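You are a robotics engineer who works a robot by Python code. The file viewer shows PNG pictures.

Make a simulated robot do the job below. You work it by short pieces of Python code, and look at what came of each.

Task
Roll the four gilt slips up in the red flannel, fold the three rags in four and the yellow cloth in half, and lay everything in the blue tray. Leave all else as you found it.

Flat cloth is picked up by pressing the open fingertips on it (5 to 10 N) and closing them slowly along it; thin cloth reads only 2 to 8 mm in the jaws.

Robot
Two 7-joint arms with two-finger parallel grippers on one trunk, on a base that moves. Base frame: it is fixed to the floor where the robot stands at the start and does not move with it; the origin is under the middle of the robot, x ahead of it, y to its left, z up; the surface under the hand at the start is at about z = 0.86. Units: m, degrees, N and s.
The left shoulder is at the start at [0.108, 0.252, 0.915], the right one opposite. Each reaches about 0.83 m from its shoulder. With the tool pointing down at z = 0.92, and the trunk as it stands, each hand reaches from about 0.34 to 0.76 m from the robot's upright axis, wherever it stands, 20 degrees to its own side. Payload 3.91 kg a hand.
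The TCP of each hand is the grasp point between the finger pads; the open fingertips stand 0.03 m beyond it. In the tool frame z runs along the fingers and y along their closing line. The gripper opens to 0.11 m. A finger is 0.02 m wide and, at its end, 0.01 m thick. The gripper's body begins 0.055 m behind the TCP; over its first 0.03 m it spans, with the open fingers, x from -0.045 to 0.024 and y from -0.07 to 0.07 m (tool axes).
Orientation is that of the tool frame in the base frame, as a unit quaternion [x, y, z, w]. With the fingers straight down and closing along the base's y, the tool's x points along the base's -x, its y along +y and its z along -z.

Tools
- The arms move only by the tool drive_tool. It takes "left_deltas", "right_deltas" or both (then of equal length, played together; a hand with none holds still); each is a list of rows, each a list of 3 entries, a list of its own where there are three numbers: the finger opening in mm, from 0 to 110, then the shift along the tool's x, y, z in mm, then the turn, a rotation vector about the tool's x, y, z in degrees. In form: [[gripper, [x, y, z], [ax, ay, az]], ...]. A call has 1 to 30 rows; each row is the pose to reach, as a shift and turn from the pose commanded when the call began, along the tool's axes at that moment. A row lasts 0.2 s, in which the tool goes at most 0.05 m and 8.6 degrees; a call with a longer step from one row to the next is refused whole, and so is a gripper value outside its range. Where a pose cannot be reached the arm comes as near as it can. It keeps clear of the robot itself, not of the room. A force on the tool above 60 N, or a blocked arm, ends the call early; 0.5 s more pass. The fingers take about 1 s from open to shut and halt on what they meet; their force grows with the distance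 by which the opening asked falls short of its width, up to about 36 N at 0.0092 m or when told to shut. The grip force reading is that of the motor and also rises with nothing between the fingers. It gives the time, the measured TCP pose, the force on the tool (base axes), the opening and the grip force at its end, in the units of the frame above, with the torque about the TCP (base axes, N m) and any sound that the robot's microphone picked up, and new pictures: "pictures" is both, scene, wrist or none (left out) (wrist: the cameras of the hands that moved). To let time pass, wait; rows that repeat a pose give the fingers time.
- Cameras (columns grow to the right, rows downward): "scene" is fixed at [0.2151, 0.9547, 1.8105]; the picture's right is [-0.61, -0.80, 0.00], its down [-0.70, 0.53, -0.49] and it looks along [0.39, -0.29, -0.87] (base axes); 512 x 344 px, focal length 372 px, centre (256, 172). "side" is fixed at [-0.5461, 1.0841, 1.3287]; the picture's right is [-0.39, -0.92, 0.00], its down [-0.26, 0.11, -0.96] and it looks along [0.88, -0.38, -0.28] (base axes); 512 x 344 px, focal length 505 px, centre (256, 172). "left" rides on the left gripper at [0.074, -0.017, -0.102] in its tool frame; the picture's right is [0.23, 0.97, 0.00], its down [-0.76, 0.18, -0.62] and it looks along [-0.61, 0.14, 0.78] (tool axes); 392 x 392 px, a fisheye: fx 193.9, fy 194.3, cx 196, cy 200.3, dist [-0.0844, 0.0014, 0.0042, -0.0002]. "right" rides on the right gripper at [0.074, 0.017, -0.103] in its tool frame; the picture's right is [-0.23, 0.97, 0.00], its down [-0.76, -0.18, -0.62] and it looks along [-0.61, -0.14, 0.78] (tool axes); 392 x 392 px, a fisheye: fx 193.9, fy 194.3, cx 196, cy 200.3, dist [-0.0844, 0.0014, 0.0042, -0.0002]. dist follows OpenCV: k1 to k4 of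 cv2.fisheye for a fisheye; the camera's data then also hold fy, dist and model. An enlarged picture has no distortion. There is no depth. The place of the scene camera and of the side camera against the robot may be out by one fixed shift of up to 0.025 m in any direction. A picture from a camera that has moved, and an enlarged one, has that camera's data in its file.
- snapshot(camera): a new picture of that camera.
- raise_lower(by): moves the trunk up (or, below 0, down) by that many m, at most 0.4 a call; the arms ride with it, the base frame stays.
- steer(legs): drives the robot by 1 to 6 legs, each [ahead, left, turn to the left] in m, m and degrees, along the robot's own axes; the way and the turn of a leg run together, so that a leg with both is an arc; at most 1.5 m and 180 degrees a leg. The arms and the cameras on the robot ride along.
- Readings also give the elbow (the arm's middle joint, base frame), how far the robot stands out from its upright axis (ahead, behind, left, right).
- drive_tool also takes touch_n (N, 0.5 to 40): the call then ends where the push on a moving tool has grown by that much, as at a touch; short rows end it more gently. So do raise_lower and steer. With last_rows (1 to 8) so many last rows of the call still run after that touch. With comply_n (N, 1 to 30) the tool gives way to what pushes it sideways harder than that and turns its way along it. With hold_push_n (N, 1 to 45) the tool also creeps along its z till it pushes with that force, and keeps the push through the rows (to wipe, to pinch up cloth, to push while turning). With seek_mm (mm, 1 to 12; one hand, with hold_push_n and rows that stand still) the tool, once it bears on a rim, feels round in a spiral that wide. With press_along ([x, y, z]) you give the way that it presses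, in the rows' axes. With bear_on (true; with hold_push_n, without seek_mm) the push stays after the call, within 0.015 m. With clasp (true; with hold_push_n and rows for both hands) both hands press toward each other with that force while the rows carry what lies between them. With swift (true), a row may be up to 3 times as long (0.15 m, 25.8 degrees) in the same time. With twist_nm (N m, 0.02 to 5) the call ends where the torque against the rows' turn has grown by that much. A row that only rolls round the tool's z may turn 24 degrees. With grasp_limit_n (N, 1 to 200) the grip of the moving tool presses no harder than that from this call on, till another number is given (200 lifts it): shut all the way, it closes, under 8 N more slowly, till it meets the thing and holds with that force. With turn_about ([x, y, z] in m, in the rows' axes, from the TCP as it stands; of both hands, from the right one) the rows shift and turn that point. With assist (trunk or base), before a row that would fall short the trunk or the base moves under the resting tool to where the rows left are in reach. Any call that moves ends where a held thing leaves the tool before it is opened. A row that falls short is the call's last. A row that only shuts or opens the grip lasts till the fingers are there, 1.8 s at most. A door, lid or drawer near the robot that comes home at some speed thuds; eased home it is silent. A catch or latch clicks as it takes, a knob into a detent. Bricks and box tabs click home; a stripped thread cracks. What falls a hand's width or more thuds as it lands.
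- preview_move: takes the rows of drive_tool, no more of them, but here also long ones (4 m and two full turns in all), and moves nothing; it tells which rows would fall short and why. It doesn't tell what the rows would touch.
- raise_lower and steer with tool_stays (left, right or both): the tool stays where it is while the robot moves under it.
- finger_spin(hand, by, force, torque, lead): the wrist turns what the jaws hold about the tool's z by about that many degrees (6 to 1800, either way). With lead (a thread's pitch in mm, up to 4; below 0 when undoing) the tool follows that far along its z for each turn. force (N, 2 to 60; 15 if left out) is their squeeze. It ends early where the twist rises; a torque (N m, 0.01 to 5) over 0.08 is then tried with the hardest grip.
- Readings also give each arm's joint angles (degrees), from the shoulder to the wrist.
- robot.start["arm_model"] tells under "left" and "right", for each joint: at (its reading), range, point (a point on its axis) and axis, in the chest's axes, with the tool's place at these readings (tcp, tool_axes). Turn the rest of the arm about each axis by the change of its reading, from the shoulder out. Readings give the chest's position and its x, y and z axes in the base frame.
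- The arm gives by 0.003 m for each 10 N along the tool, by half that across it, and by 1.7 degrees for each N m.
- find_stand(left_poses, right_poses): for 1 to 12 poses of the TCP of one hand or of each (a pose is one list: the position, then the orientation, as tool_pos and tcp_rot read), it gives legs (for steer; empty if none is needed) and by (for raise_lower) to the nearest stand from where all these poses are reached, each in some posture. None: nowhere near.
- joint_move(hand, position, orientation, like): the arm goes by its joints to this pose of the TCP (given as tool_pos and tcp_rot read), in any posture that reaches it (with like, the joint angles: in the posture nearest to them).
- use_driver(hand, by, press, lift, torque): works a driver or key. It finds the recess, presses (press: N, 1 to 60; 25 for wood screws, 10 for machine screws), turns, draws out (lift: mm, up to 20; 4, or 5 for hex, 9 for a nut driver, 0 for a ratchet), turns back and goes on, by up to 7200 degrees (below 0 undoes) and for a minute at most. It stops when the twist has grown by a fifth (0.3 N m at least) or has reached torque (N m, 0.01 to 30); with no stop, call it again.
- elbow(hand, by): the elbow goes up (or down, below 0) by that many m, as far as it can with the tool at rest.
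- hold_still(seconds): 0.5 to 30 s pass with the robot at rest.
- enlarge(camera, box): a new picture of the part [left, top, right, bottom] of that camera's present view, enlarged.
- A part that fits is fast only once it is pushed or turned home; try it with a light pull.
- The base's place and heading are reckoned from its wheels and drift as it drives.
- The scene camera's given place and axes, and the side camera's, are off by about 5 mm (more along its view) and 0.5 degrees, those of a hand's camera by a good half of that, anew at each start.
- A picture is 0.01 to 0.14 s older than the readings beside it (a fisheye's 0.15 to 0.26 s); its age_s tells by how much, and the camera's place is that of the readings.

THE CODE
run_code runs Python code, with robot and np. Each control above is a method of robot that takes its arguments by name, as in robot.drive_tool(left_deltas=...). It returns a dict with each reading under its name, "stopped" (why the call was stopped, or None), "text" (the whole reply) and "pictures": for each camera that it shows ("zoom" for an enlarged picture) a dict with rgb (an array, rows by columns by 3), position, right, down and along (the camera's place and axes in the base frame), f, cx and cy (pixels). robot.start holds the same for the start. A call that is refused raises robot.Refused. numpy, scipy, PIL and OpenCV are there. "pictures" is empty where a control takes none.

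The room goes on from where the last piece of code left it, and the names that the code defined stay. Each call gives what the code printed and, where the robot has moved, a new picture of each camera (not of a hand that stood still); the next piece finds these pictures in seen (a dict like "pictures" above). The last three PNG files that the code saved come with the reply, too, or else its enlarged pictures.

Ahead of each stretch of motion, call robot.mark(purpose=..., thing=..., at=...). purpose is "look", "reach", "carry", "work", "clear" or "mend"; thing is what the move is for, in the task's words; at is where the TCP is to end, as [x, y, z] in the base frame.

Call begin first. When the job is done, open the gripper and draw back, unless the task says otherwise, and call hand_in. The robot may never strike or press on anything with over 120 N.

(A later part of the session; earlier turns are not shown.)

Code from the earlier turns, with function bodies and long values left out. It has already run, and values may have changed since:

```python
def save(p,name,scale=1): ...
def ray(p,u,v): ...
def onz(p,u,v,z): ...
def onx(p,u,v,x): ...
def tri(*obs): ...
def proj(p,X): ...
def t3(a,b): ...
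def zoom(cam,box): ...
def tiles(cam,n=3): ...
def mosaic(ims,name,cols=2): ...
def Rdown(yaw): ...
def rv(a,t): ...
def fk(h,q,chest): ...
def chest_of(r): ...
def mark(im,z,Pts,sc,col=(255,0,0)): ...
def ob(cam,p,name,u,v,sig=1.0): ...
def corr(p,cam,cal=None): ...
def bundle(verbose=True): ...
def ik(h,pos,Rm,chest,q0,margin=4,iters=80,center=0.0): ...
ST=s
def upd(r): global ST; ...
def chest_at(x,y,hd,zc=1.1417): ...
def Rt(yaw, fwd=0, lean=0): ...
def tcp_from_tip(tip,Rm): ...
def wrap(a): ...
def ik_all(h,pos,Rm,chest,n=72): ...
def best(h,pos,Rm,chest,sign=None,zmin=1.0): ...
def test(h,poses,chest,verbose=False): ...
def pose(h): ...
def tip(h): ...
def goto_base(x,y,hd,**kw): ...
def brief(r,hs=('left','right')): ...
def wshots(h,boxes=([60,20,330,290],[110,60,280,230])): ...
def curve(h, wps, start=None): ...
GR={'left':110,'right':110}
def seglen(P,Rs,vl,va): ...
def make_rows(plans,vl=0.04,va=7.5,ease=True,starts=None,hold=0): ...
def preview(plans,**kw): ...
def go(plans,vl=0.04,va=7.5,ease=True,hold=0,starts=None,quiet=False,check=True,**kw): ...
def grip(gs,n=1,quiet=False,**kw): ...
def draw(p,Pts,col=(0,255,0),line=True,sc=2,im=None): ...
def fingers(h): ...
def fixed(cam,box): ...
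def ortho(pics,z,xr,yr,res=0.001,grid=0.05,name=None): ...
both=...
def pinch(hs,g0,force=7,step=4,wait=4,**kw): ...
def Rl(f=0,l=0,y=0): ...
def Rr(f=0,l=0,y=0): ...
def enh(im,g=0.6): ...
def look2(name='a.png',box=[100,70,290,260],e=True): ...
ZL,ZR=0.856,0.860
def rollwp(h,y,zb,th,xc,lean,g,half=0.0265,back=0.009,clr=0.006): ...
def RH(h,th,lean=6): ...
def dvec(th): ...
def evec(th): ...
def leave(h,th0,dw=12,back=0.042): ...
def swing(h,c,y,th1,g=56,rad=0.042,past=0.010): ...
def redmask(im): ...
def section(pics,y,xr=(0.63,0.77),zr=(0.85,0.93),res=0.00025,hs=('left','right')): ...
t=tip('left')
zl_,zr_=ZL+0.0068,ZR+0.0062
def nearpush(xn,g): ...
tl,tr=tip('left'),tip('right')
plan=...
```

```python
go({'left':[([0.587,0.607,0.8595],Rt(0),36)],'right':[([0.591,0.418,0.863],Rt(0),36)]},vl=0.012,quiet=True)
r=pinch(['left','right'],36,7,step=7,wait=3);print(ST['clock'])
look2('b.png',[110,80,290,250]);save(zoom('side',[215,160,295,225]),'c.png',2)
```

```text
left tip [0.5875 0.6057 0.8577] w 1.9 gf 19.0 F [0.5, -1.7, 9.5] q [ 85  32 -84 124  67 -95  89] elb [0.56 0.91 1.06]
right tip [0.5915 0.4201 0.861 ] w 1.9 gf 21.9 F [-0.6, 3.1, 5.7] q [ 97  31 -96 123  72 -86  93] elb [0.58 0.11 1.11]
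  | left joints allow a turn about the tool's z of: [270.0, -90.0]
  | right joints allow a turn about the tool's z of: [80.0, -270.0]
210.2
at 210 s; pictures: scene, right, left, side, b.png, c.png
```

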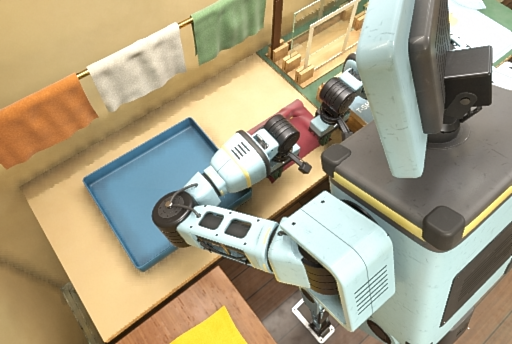

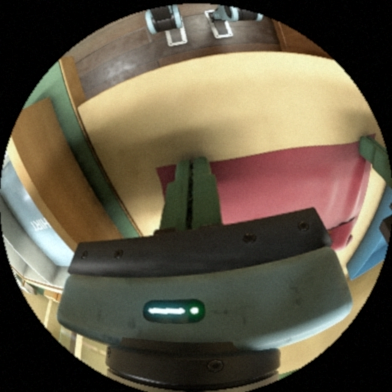

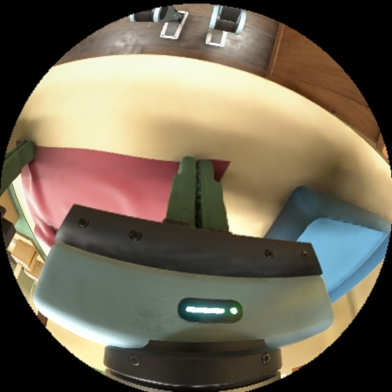

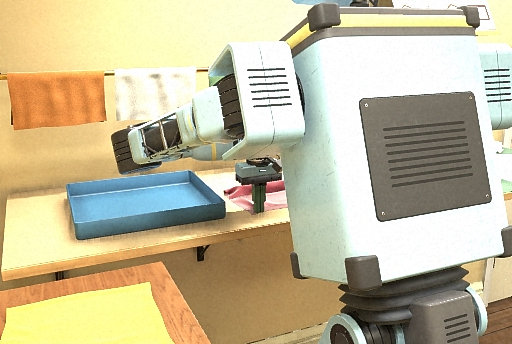

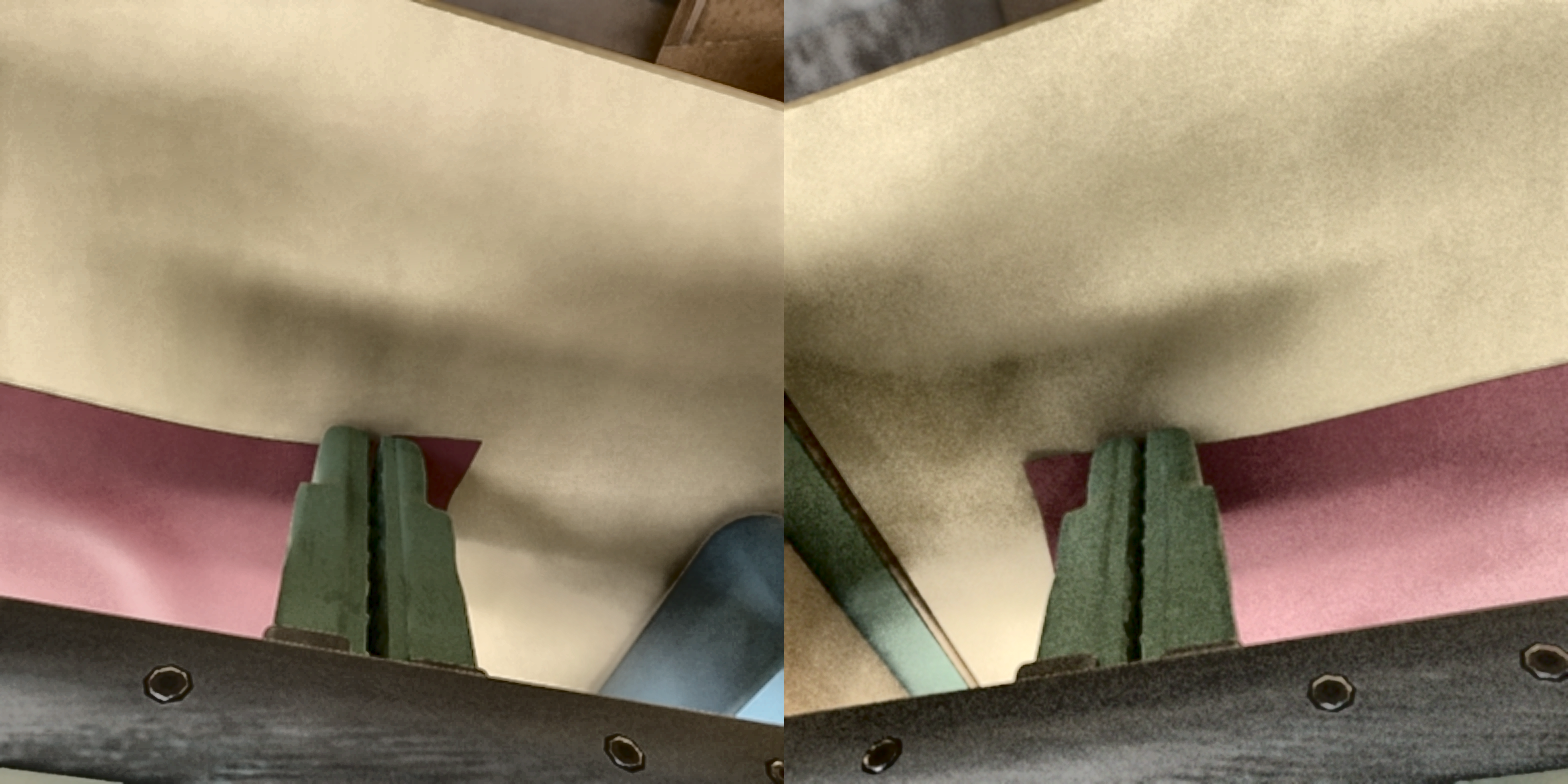

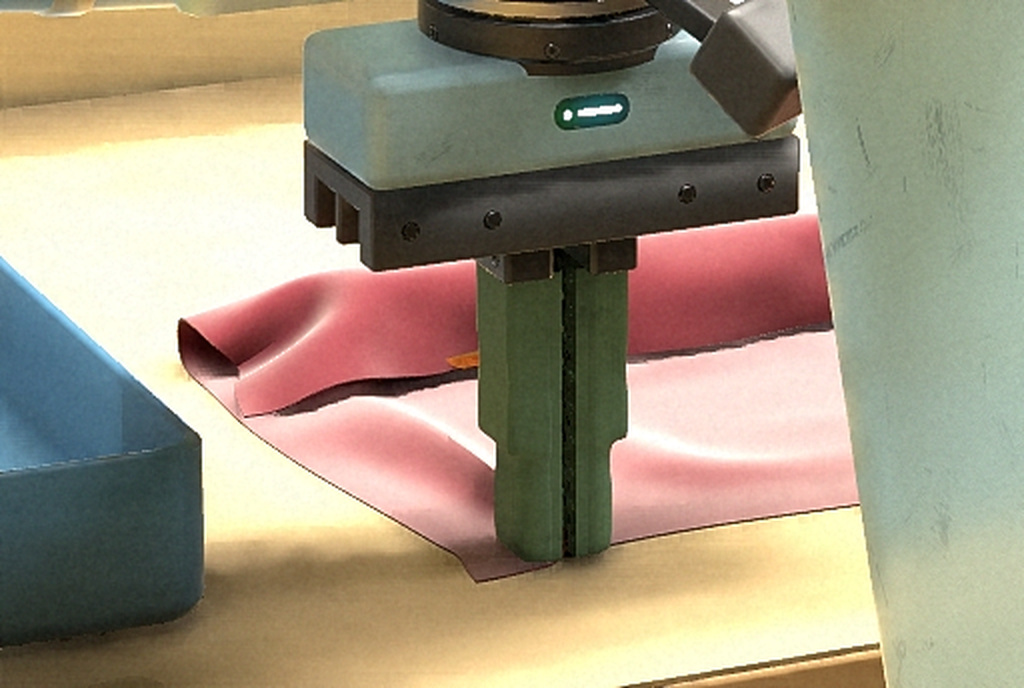

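```python
robot.mark(purpose='work',thing='red flannel',at=[0.80,0.513,0.91])
yl,yr=0.602,0.4235
pp=[(0.594,0.022),(0.63,0.065),(0.69,0.095),(0.745,0.092)]
plan={'left':[([x,yl,ZL+z+0.003],Rt(0),0) for x,z in pp],'right':[([x+0.003,yr,ZR+z+0.003],Rt(0),0) for x,z in pp]}
r=go(plan,vl=0.018)
look2('b.png',[90,60,310,250]);save(zoom('side',[205,140,295,225]),'c.png',2);save(zoom('scene',[225,80,345,190]),'a.png',2)
```

```text
left tip [0.7456 0.6039 0.947 ] w 1.9 gf 18.9 F [0.2, -1.7, 0.6] q [  98   24  -76   93   78 -100   66] elb [0.6  0.87 1.12]
right tip [0.7478 0.4221 0.9514] w 1.9 gf 21.9 F [-0.3, 1.8, -0.2] q [106  24 -87  92  86 -92  68] elb [0.6  0.15 1.17]
  | left joints allow a turn about the tool's z of: [240.0, -110.0]
  | right joints allow a turn about the tool's z of: [100.0, -240.0]
at 213 s; pictures: scene, right, left, side, b.png, c.png, a.png
```

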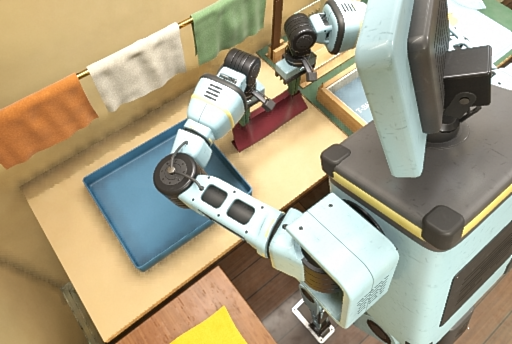

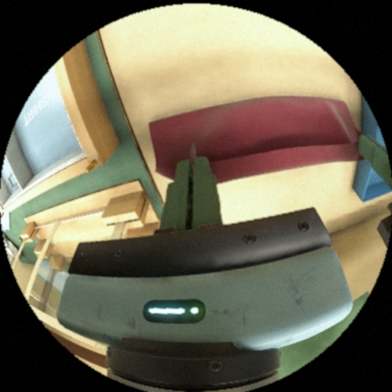

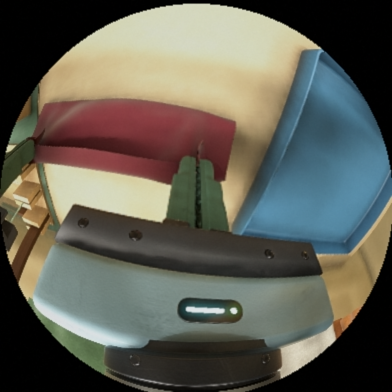

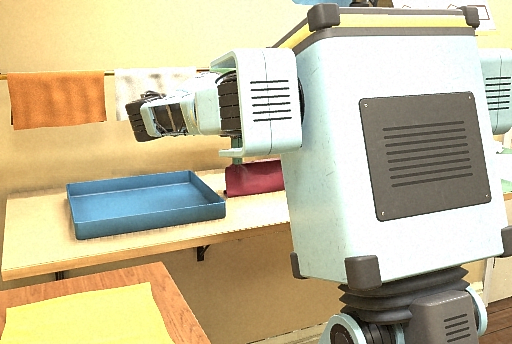

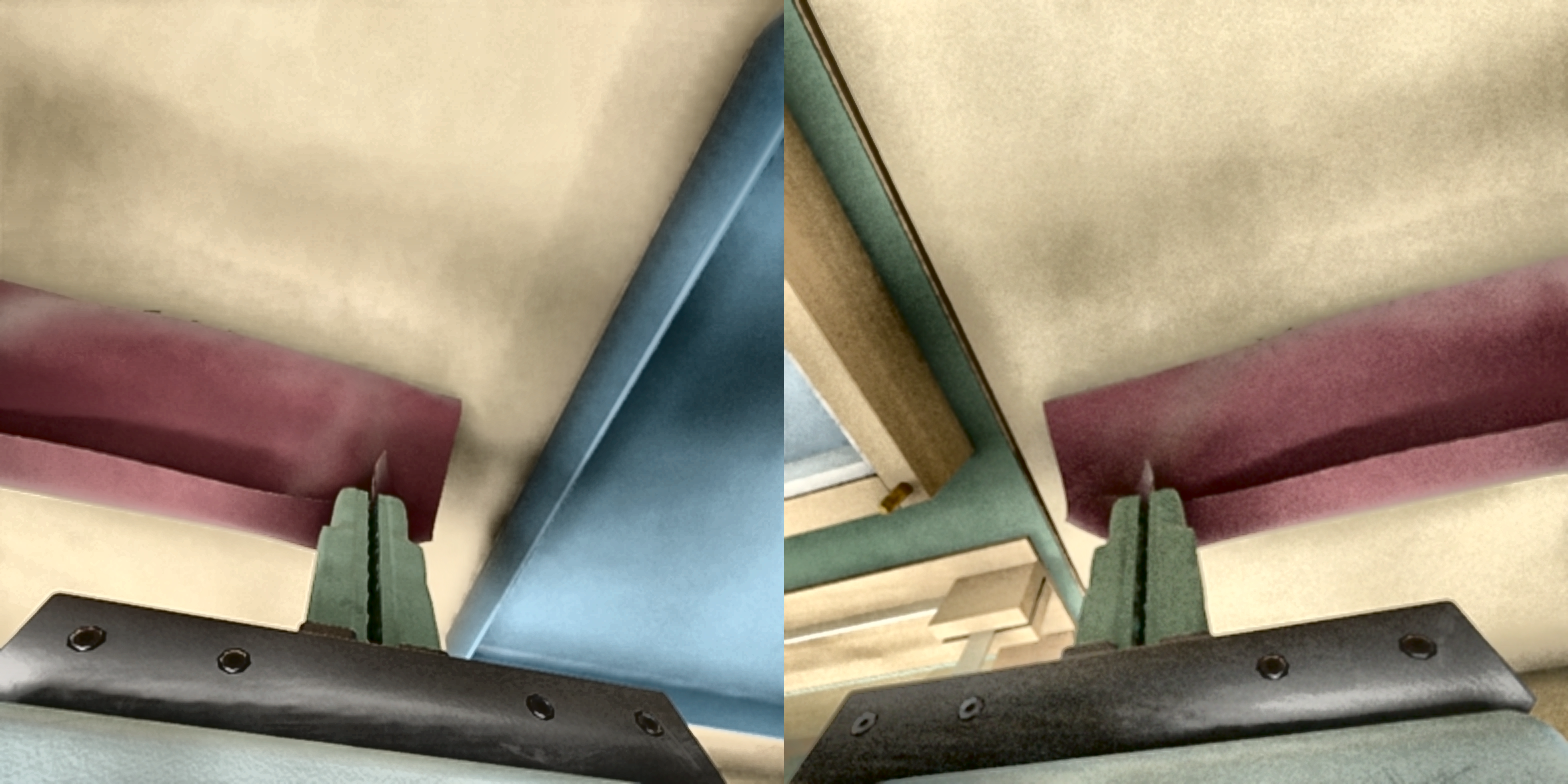

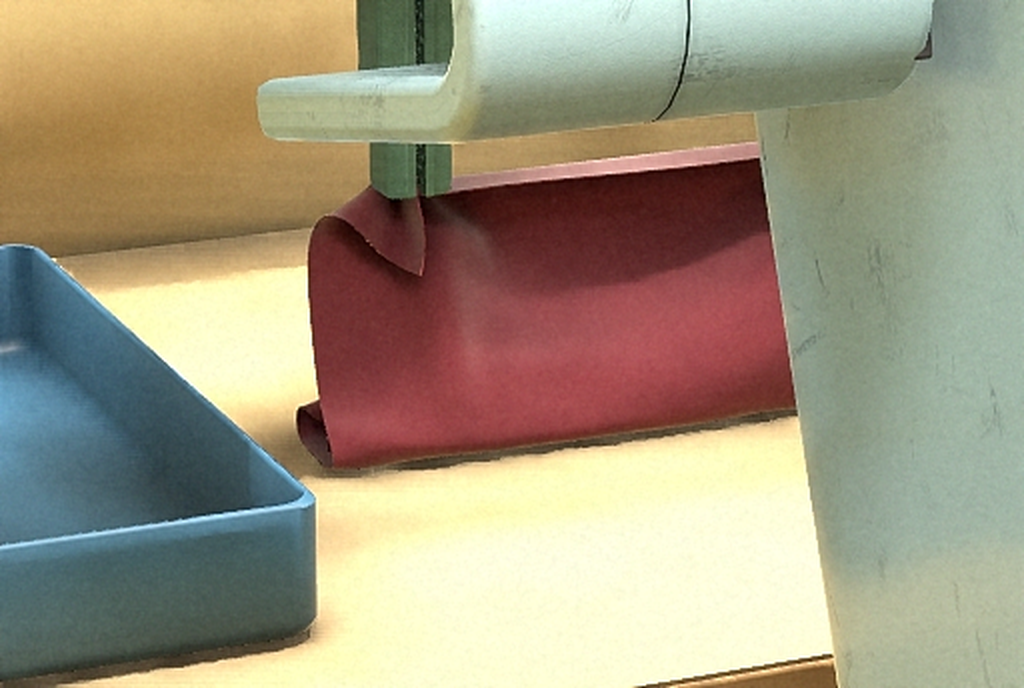

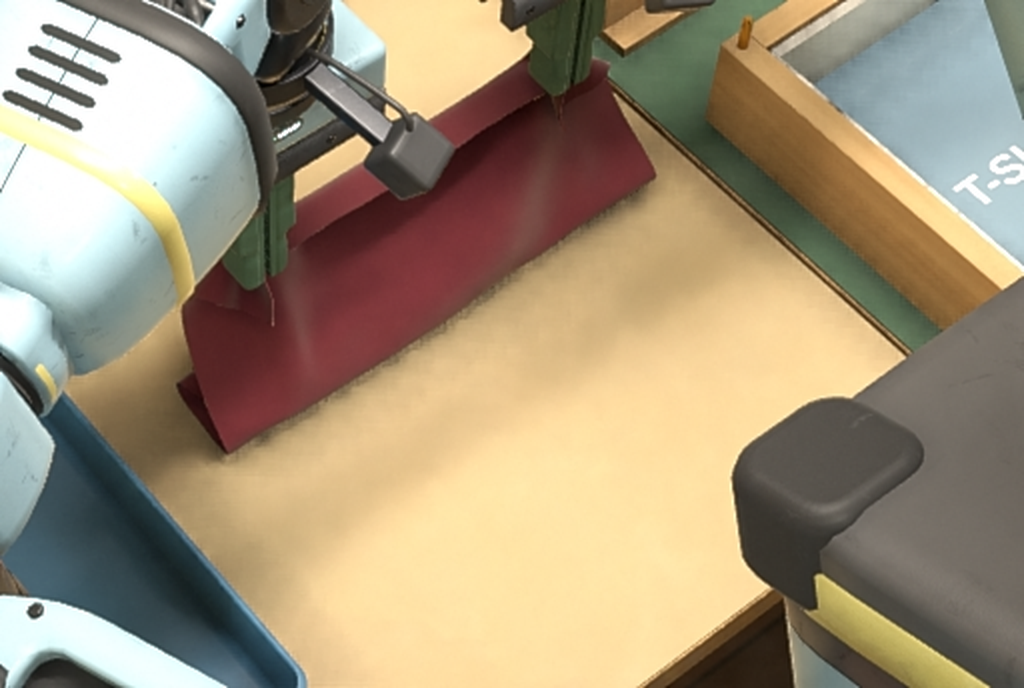

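```python
zc_=fixed('scene',[225,80,345,190]);zs_=fixed('side',[205,140,295,225])
print(onz(zc_,228/2,450/2,0.861),onz(zc_,655/2,180/2,0.861),onz(zc_,440/2,322/2,0.861))
print(tri((zc_,228/2,450/2),(zs_,331/2,467/2)),tri((zc_,178/2,384/2),(zs_,298/2,409/2)),tri((zc_,272/2,326/2),(zs_,421/2,276/2)))
print(onz(zc_,258/2,288/2,0.947),tip('left'))
both(z=0.864,xr=(0.66,0.82),yl=(0.48,0.68),yr=(0.35,0.55),res=0.0004)
```

```text
[0.718  0.6462 0.861 ] [0.717  0.3738 0.861 ] [0.7147 0.518  0.861 ]
(array([0.719 , 0.6465, 0.8593]), [0.0009, 0.0009]) (array([0.7597, 0.6452, 0.8675]), [0.0003, 0.0003]) (array([0.7291, 0.61  , 0.9208]), [0.0003, 0.0003])
[0.735  0.6135 0.947 ] [0.7456 0.6039 0.947 ]
at 213 s; pictures: a.png
```

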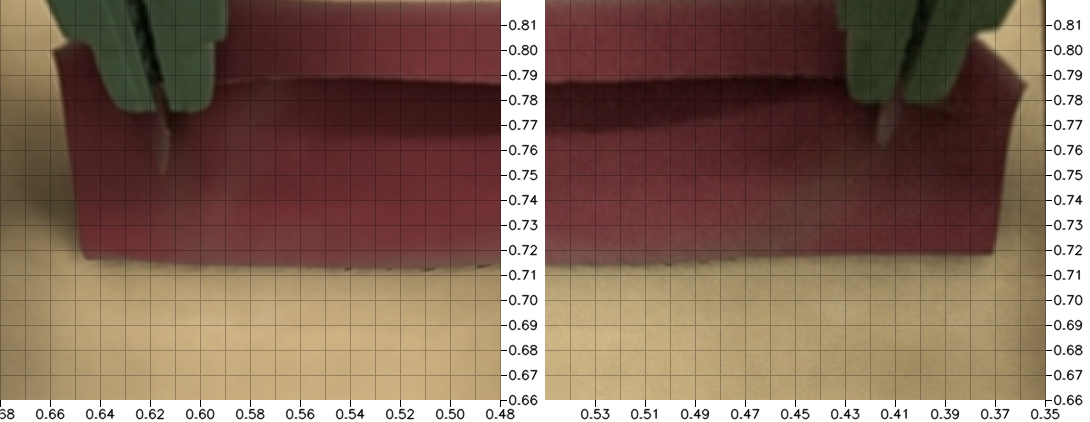

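```python
pp=[(0.772,0.075),(0.792,0.048),(0.796,0.028),(0.792,0.011)]
plan={'left':[([x,0.603,ZL+z],Rt(0,f),0) for (x,z),f in zip(pp,[-3,-6,-8,-8])],'right':[([x+0.002,0.423,ZR+z],Rt(0,f),0) for (x,z),f in zip(pp,[-3,-6,-8,-8])]}
r=go(plan,vl=0.012)
look2('b.png',[90,60,310,250]);save(zoom('side',[205,150,285,215]),'c.png',2);save(zoom('scene',[215,80,325,170]),'a.png',2)
```

```text
left tip [0.7913 0.6026 0.8672] w 1.9 gf 18.6 F [0.3, -0.8, 0.5] q [ 93  15 -78  66  77 -95  50] elb [0.6  0.82 1.09]
right tip [0.7949 0.4218 0.8713] w 1.9 gf 21.8 F [-0.5, 1.0, -0.1] q [100  15 -89  66  87 -88  52] elb [0.61 0.2  1.13]
  | left joints allow a turn about the tool's z of: [220.0, -120.0]
  | right joints allow a turn about the tool's z of: [120.0, -220.0]
at 216 s; pictures: scene, right, left, side, b.png, c.png, a.png
```

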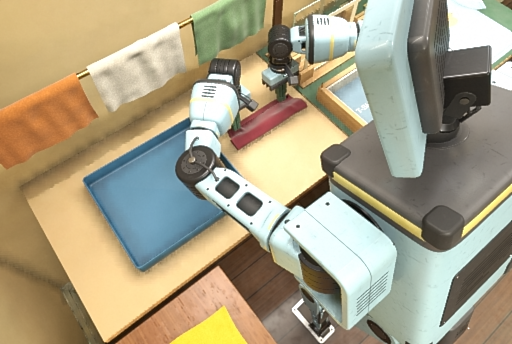

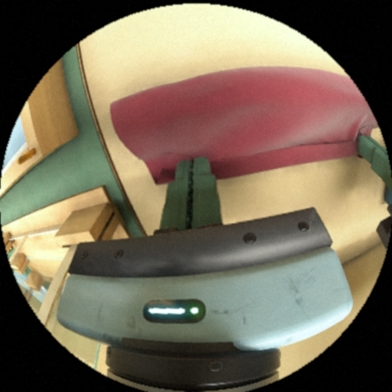

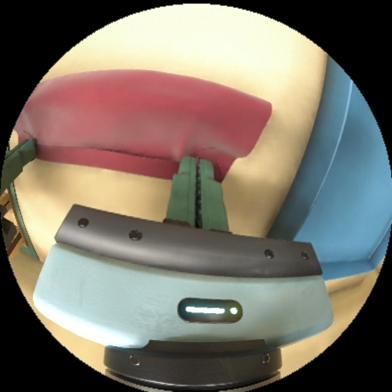

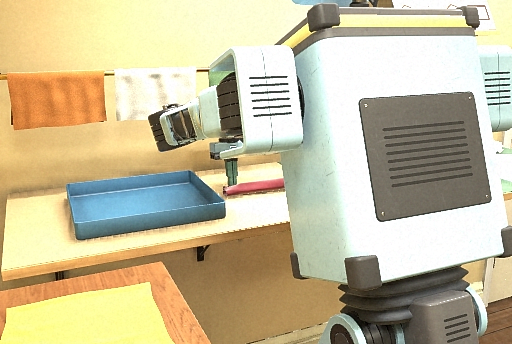

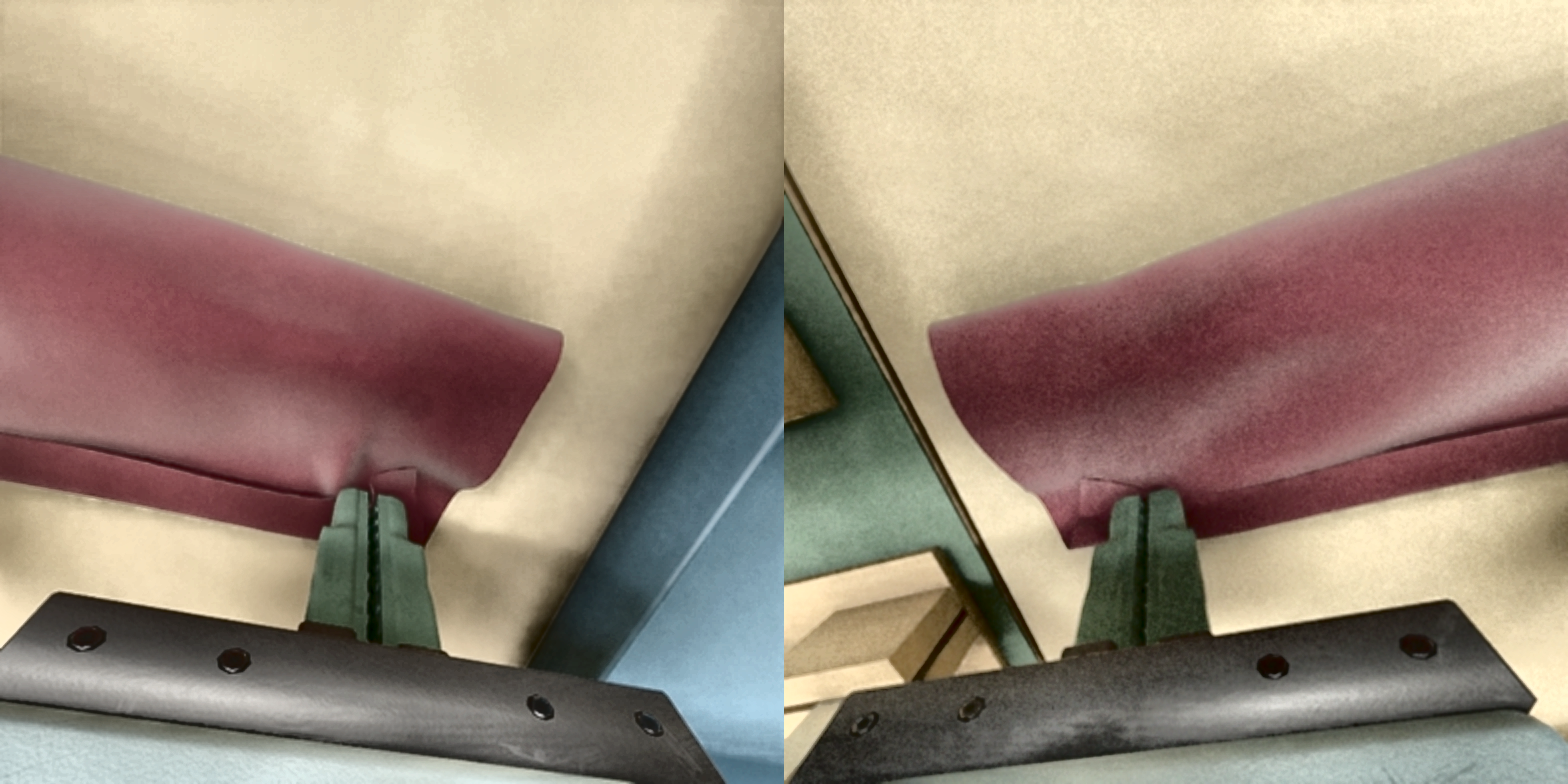

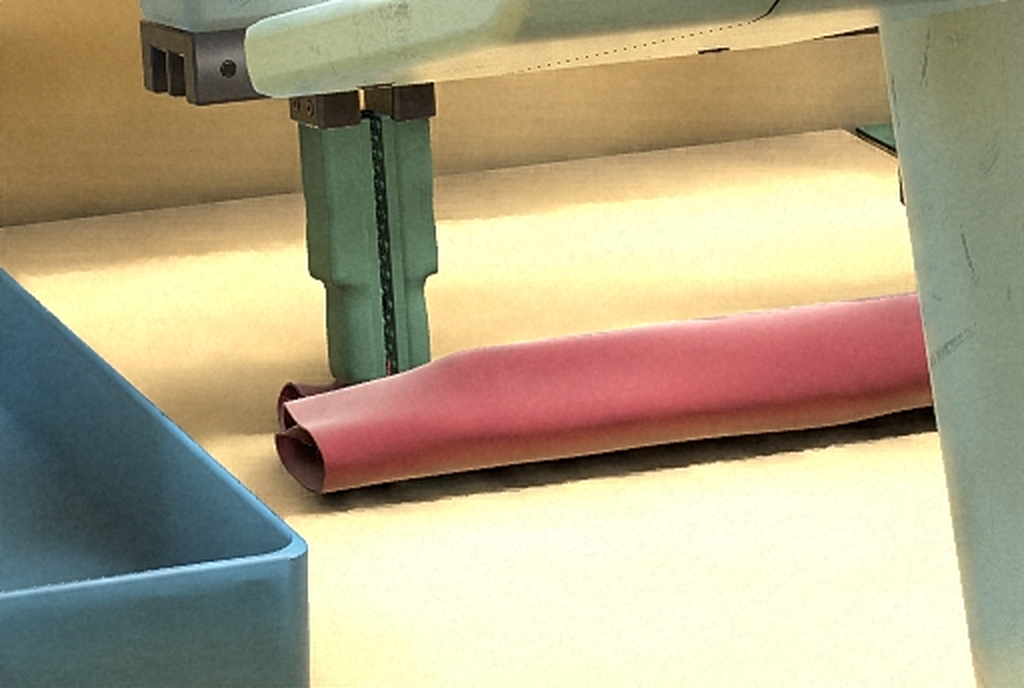

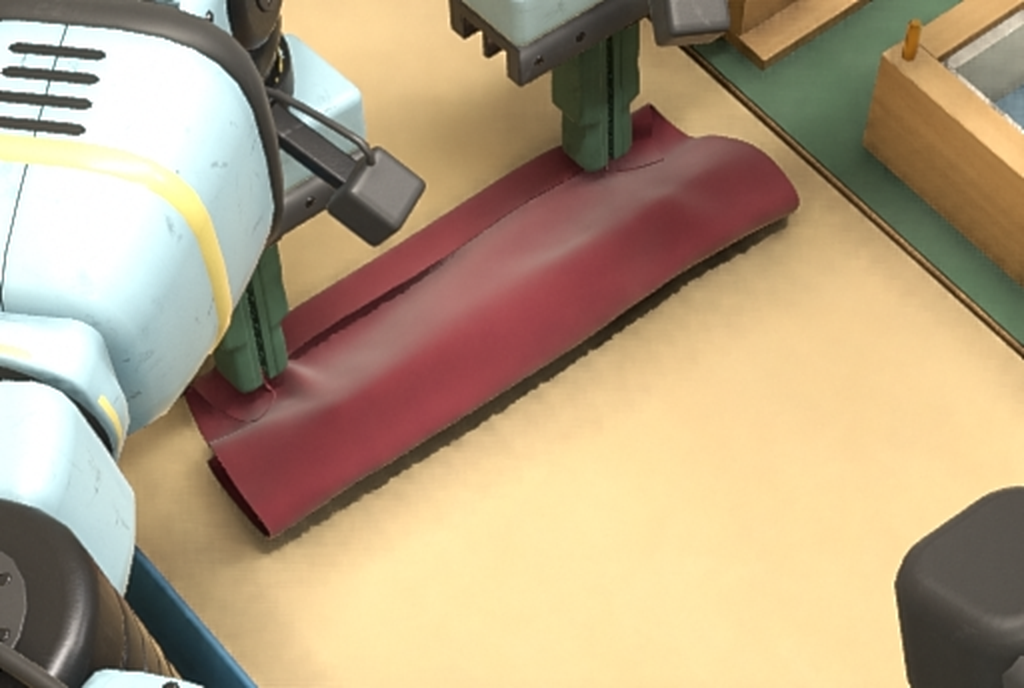

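```python
robot.mark(purpose='clear',thing='red flannel',at=[0.76,0.513,0.94])
tl,tr=tip('left'),tip('right')
go({'left':[(tl+[0.002,0,-0.002],Rt(0,-8),8),(tl+[0.016,0,-0.004],Rt(0,-4),12),(tl+[0.034,0,-0.004],Rt(0,0),14)],
    'right':[(tr+[0.002,0,-0.002],Rt(0,-8),8),(tr+[0.016,0,-0.004],Rt(0,-4),12),(tr+[0.034,0,-0.004],Rt(0,0),14)]},vl=0.005,quiet=True)
robot.mark(purpose='reach',thing='roll of flannel and slips',at=[0.75,0.513,0.895])
tl,tr=tip('left'),tip('right')
plan={'left':[(tl+[0.002,0,0.035],Rt(0,2),30),([0.79,0.60,0.925],Rt(-45,0,3),55),([0.755,0.575,0.915],RH('left',0),72)],
      'right':[(tr+[0.002,0,0.035],Rt(0,2),30),([0.79,0.425,0.929],Rt(45,0,-3),55),([0.755,0.447,0.919],RH('right',0),72)]}
if 'every row' in preview(plan):
    r=go(plan)
    both(z=0.868,xr=(0.68,0.86),yl=(0.48,0.68),yr=(0.35,0.55),res=0.0003);look2('b.png',[110,60,300,250]);save(zoom('side',[205,150,285,215]),'c.png',2)
```

```text
preview 14 rows: every row is in reach
left tip [0.7549 0.5746 0.9145] w 71.0 gf 0.0 F [0.5, 0.2, 0.5] q [ 98  22 -80  89  80 -88 -25] elb [0.6  0.86 1.12]
right tip [0.7539 0.4476 0.9183] w 71.8 gf 0.0 F [0.1, -0.2, -0.3] q [104  23 -88  89  85 -84 -24] elb [0.6  0.16 1.15]
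  | left joints allow a turn about the tool's z of: [140.0, -200.0]
  | right joints allow a turn about the tool's z of: [190.0, -140.0]
at 221 s; pictures: scene, right, left, side, a.png, b.png, c.png
```

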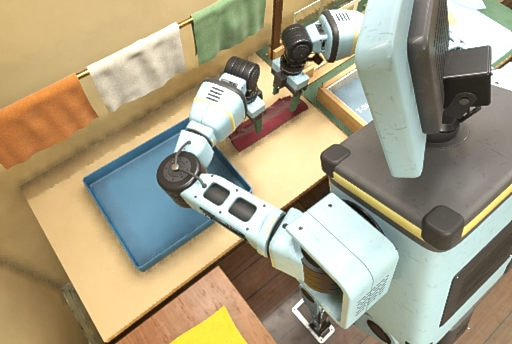

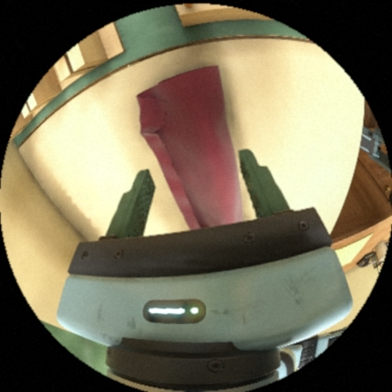

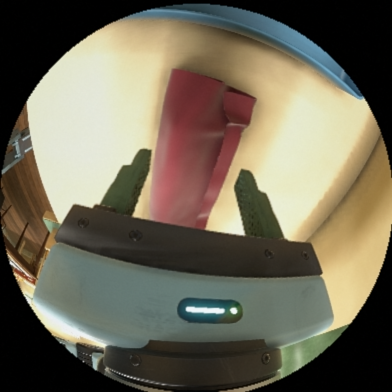

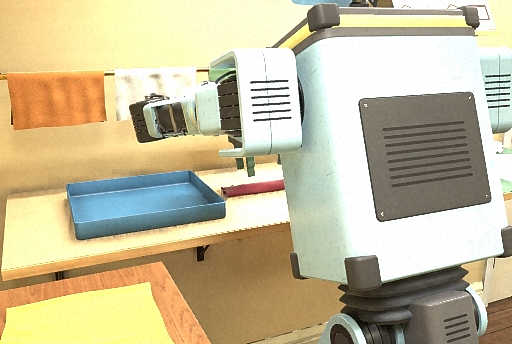

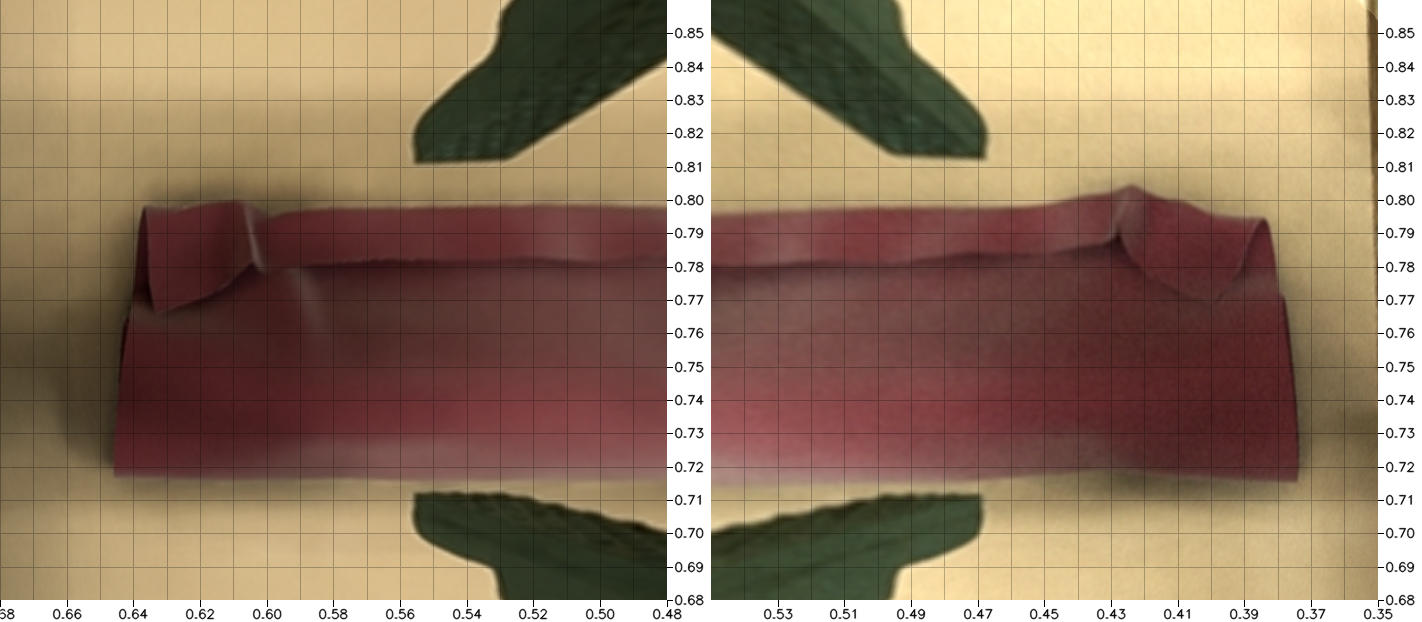

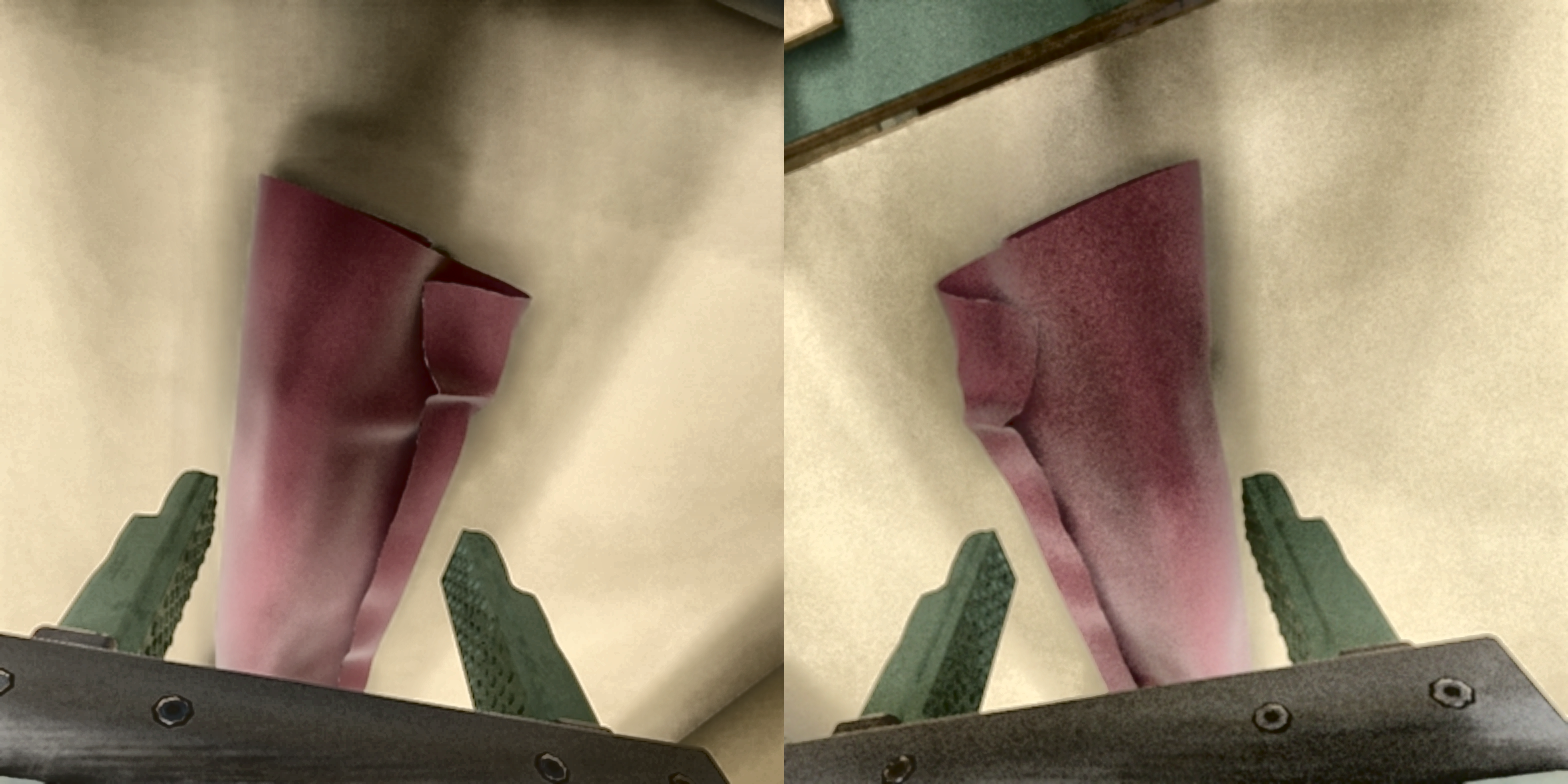

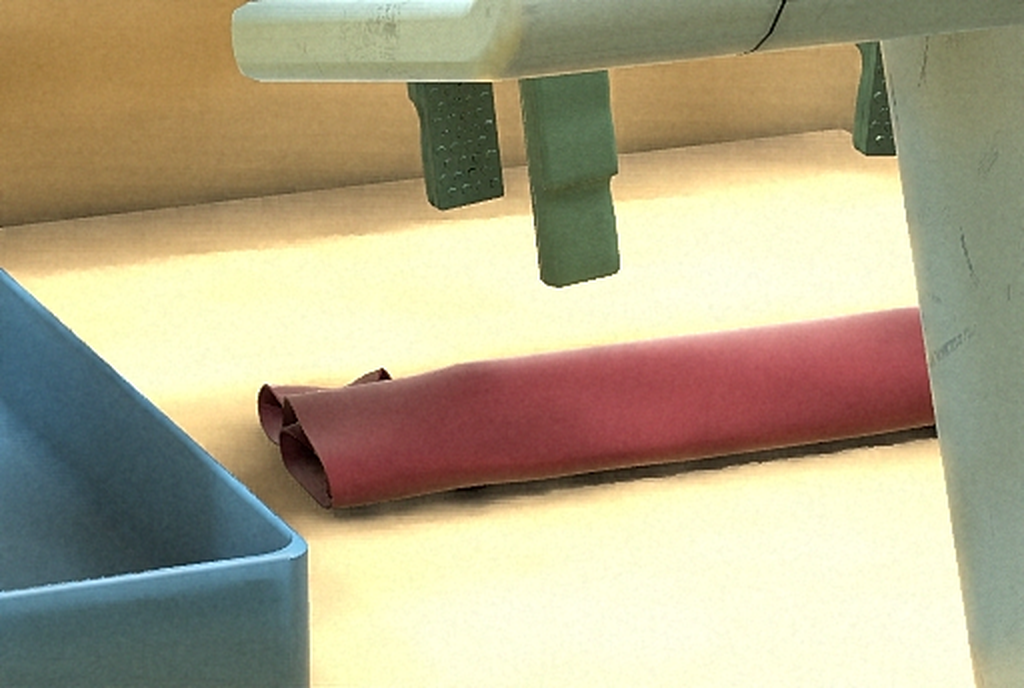

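```python
robot.mark(purpose='reach',thing='roll of flannel and slips',at=[0.741,0.51,0.893])
plan={'left':[([0.748,0.555,0.915],Rl(0,4),66),([0.742,0.515,0.905],Rl(0,0),62),([0.741,0.510,0.880],Rl(0,0),62)],
      'right':[([0.74,0.40,0.95],Rr(4,-8),60),([0.72,0.365,0.99],Rr(10,-8),50),([0.71,0.36,1.02],Rr(14,-6),44)]}
if 'every row' in preview(plan):
    go(plan,vl=0.03,quiet=True)
    r=go({'left':[([0.741,0.510,ZL+0.007],Rl(0,0),62)]},vl=0.008,touch_n=4)
    r=go({'left':[([0.7415,0.510,ZL+0.0065],Rl(0,0),46)]},quiet=True,grasp_limit_n=14)
    r=grip({'left':30},n=3,grasp_limit_n=14)
    W=wshots('left',([110,60,300,250],));save(enh(W[1]['rgb']),'b.png',2);save(zoom('side',[205,150,285,215]),'c.png',2);save(zoom('scene',[215,80,325,170]),'a.png',2)
```

```text
preview 5 rows: every row is in reach
left tip [0.7414 0.5104 0.8638] w 64.0 gf 0.1 F [0.3, 0.0, 0.5] q [ 96   9 -87  80  75 -88 -20] elb [0.61 0.79 1.1 ]
  | left joints allow a turn about the tool's z of: [150.0, -210.0]
left tip [0.7418 0.51   0.8619] w 32.6 gf 0.4 F [0.4, -0.1, 0.4] q [ 95   9 -86  79  75 -88 -20] elb [0.61 0.79 1.1 ]
  | left joints allow a turn about the tool's z of: [150.0, -210.0]
at 227 s; pictures: scene, right, left, side, b.png, c.png, a.png
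```

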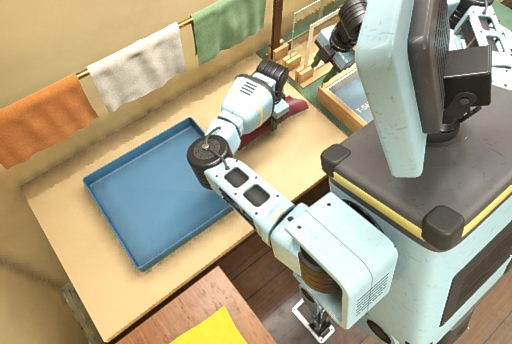

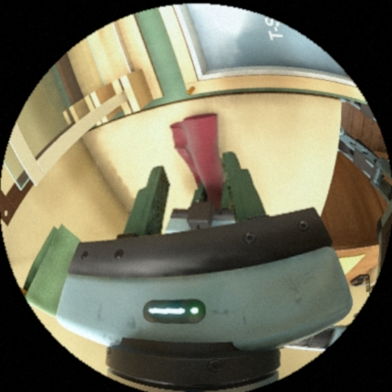

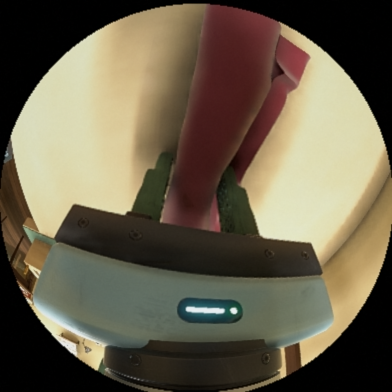

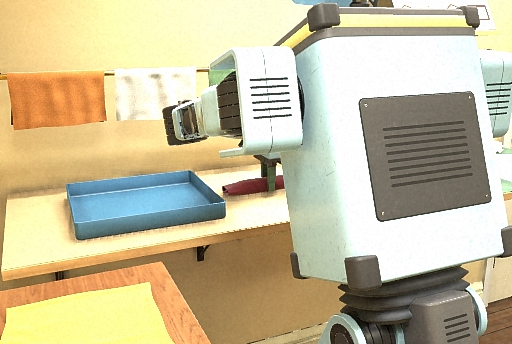

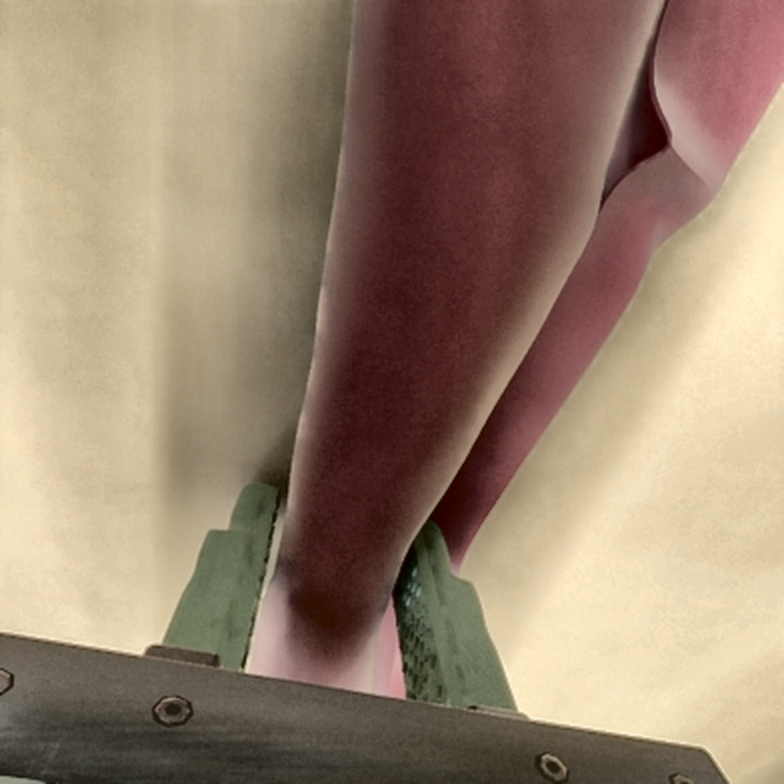

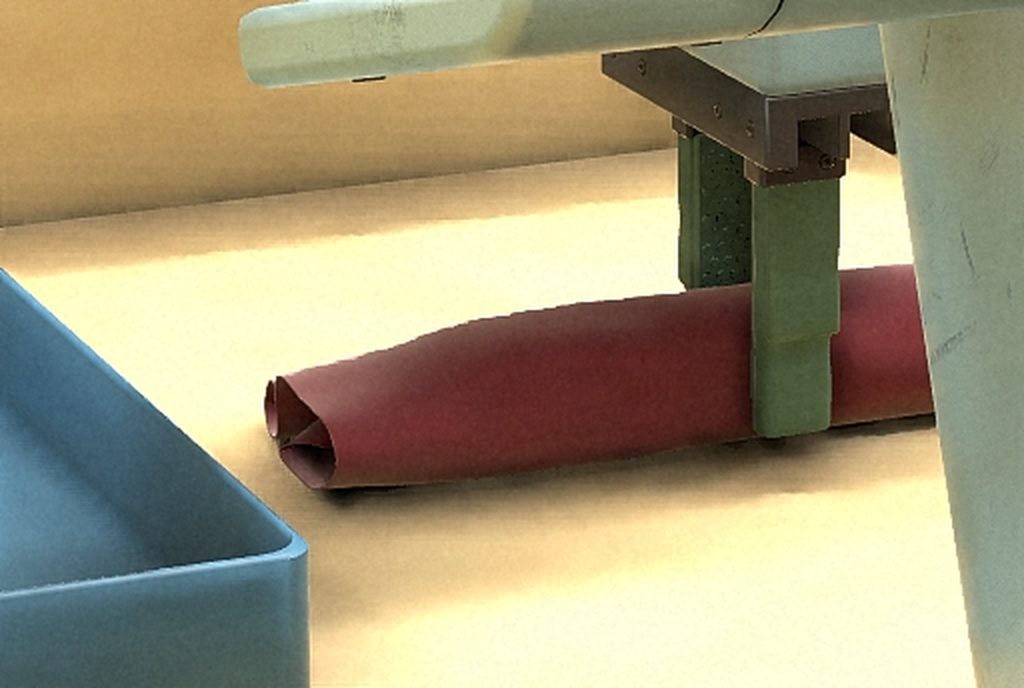

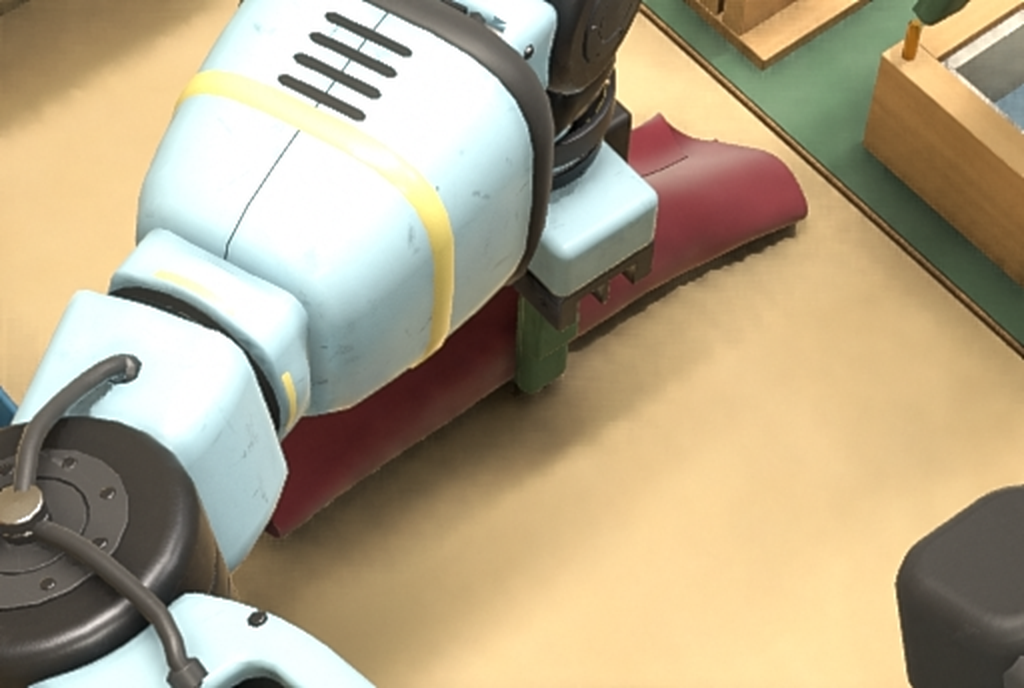

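```python
import inspect
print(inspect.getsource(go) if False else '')
for h in ['left','right']:
    print(h, tip(h), GR[h])
p=robot.snapshot(camera='left')['pictures']; 
pl=list(p.values())[0]
p=robot.snapshot(camera='right')['pictures']; 
pr=list(p.values())[0]
p=robot.snapshot(camera='scene')['pictures']; 
ps=list(p.values())[0]
save(pl,'l.png',2); save(pr,'r.png',2); save(ps,'s.png',2)
print(ST.keys())
```

```text
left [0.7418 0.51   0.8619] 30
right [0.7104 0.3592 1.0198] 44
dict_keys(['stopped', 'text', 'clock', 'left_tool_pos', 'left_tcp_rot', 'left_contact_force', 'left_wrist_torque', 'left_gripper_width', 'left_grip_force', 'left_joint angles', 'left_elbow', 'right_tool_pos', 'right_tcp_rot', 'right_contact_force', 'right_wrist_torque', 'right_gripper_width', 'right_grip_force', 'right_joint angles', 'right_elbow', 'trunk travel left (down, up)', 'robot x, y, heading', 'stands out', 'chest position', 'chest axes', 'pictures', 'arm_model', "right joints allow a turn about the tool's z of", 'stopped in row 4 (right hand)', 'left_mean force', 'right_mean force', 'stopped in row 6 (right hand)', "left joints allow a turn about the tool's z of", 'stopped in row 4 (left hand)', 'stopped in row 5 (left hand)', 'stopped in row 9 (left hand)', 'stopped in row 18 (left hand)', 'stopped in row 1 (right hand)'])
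at 227 s; pictures: l.png, r.png, s.png
```

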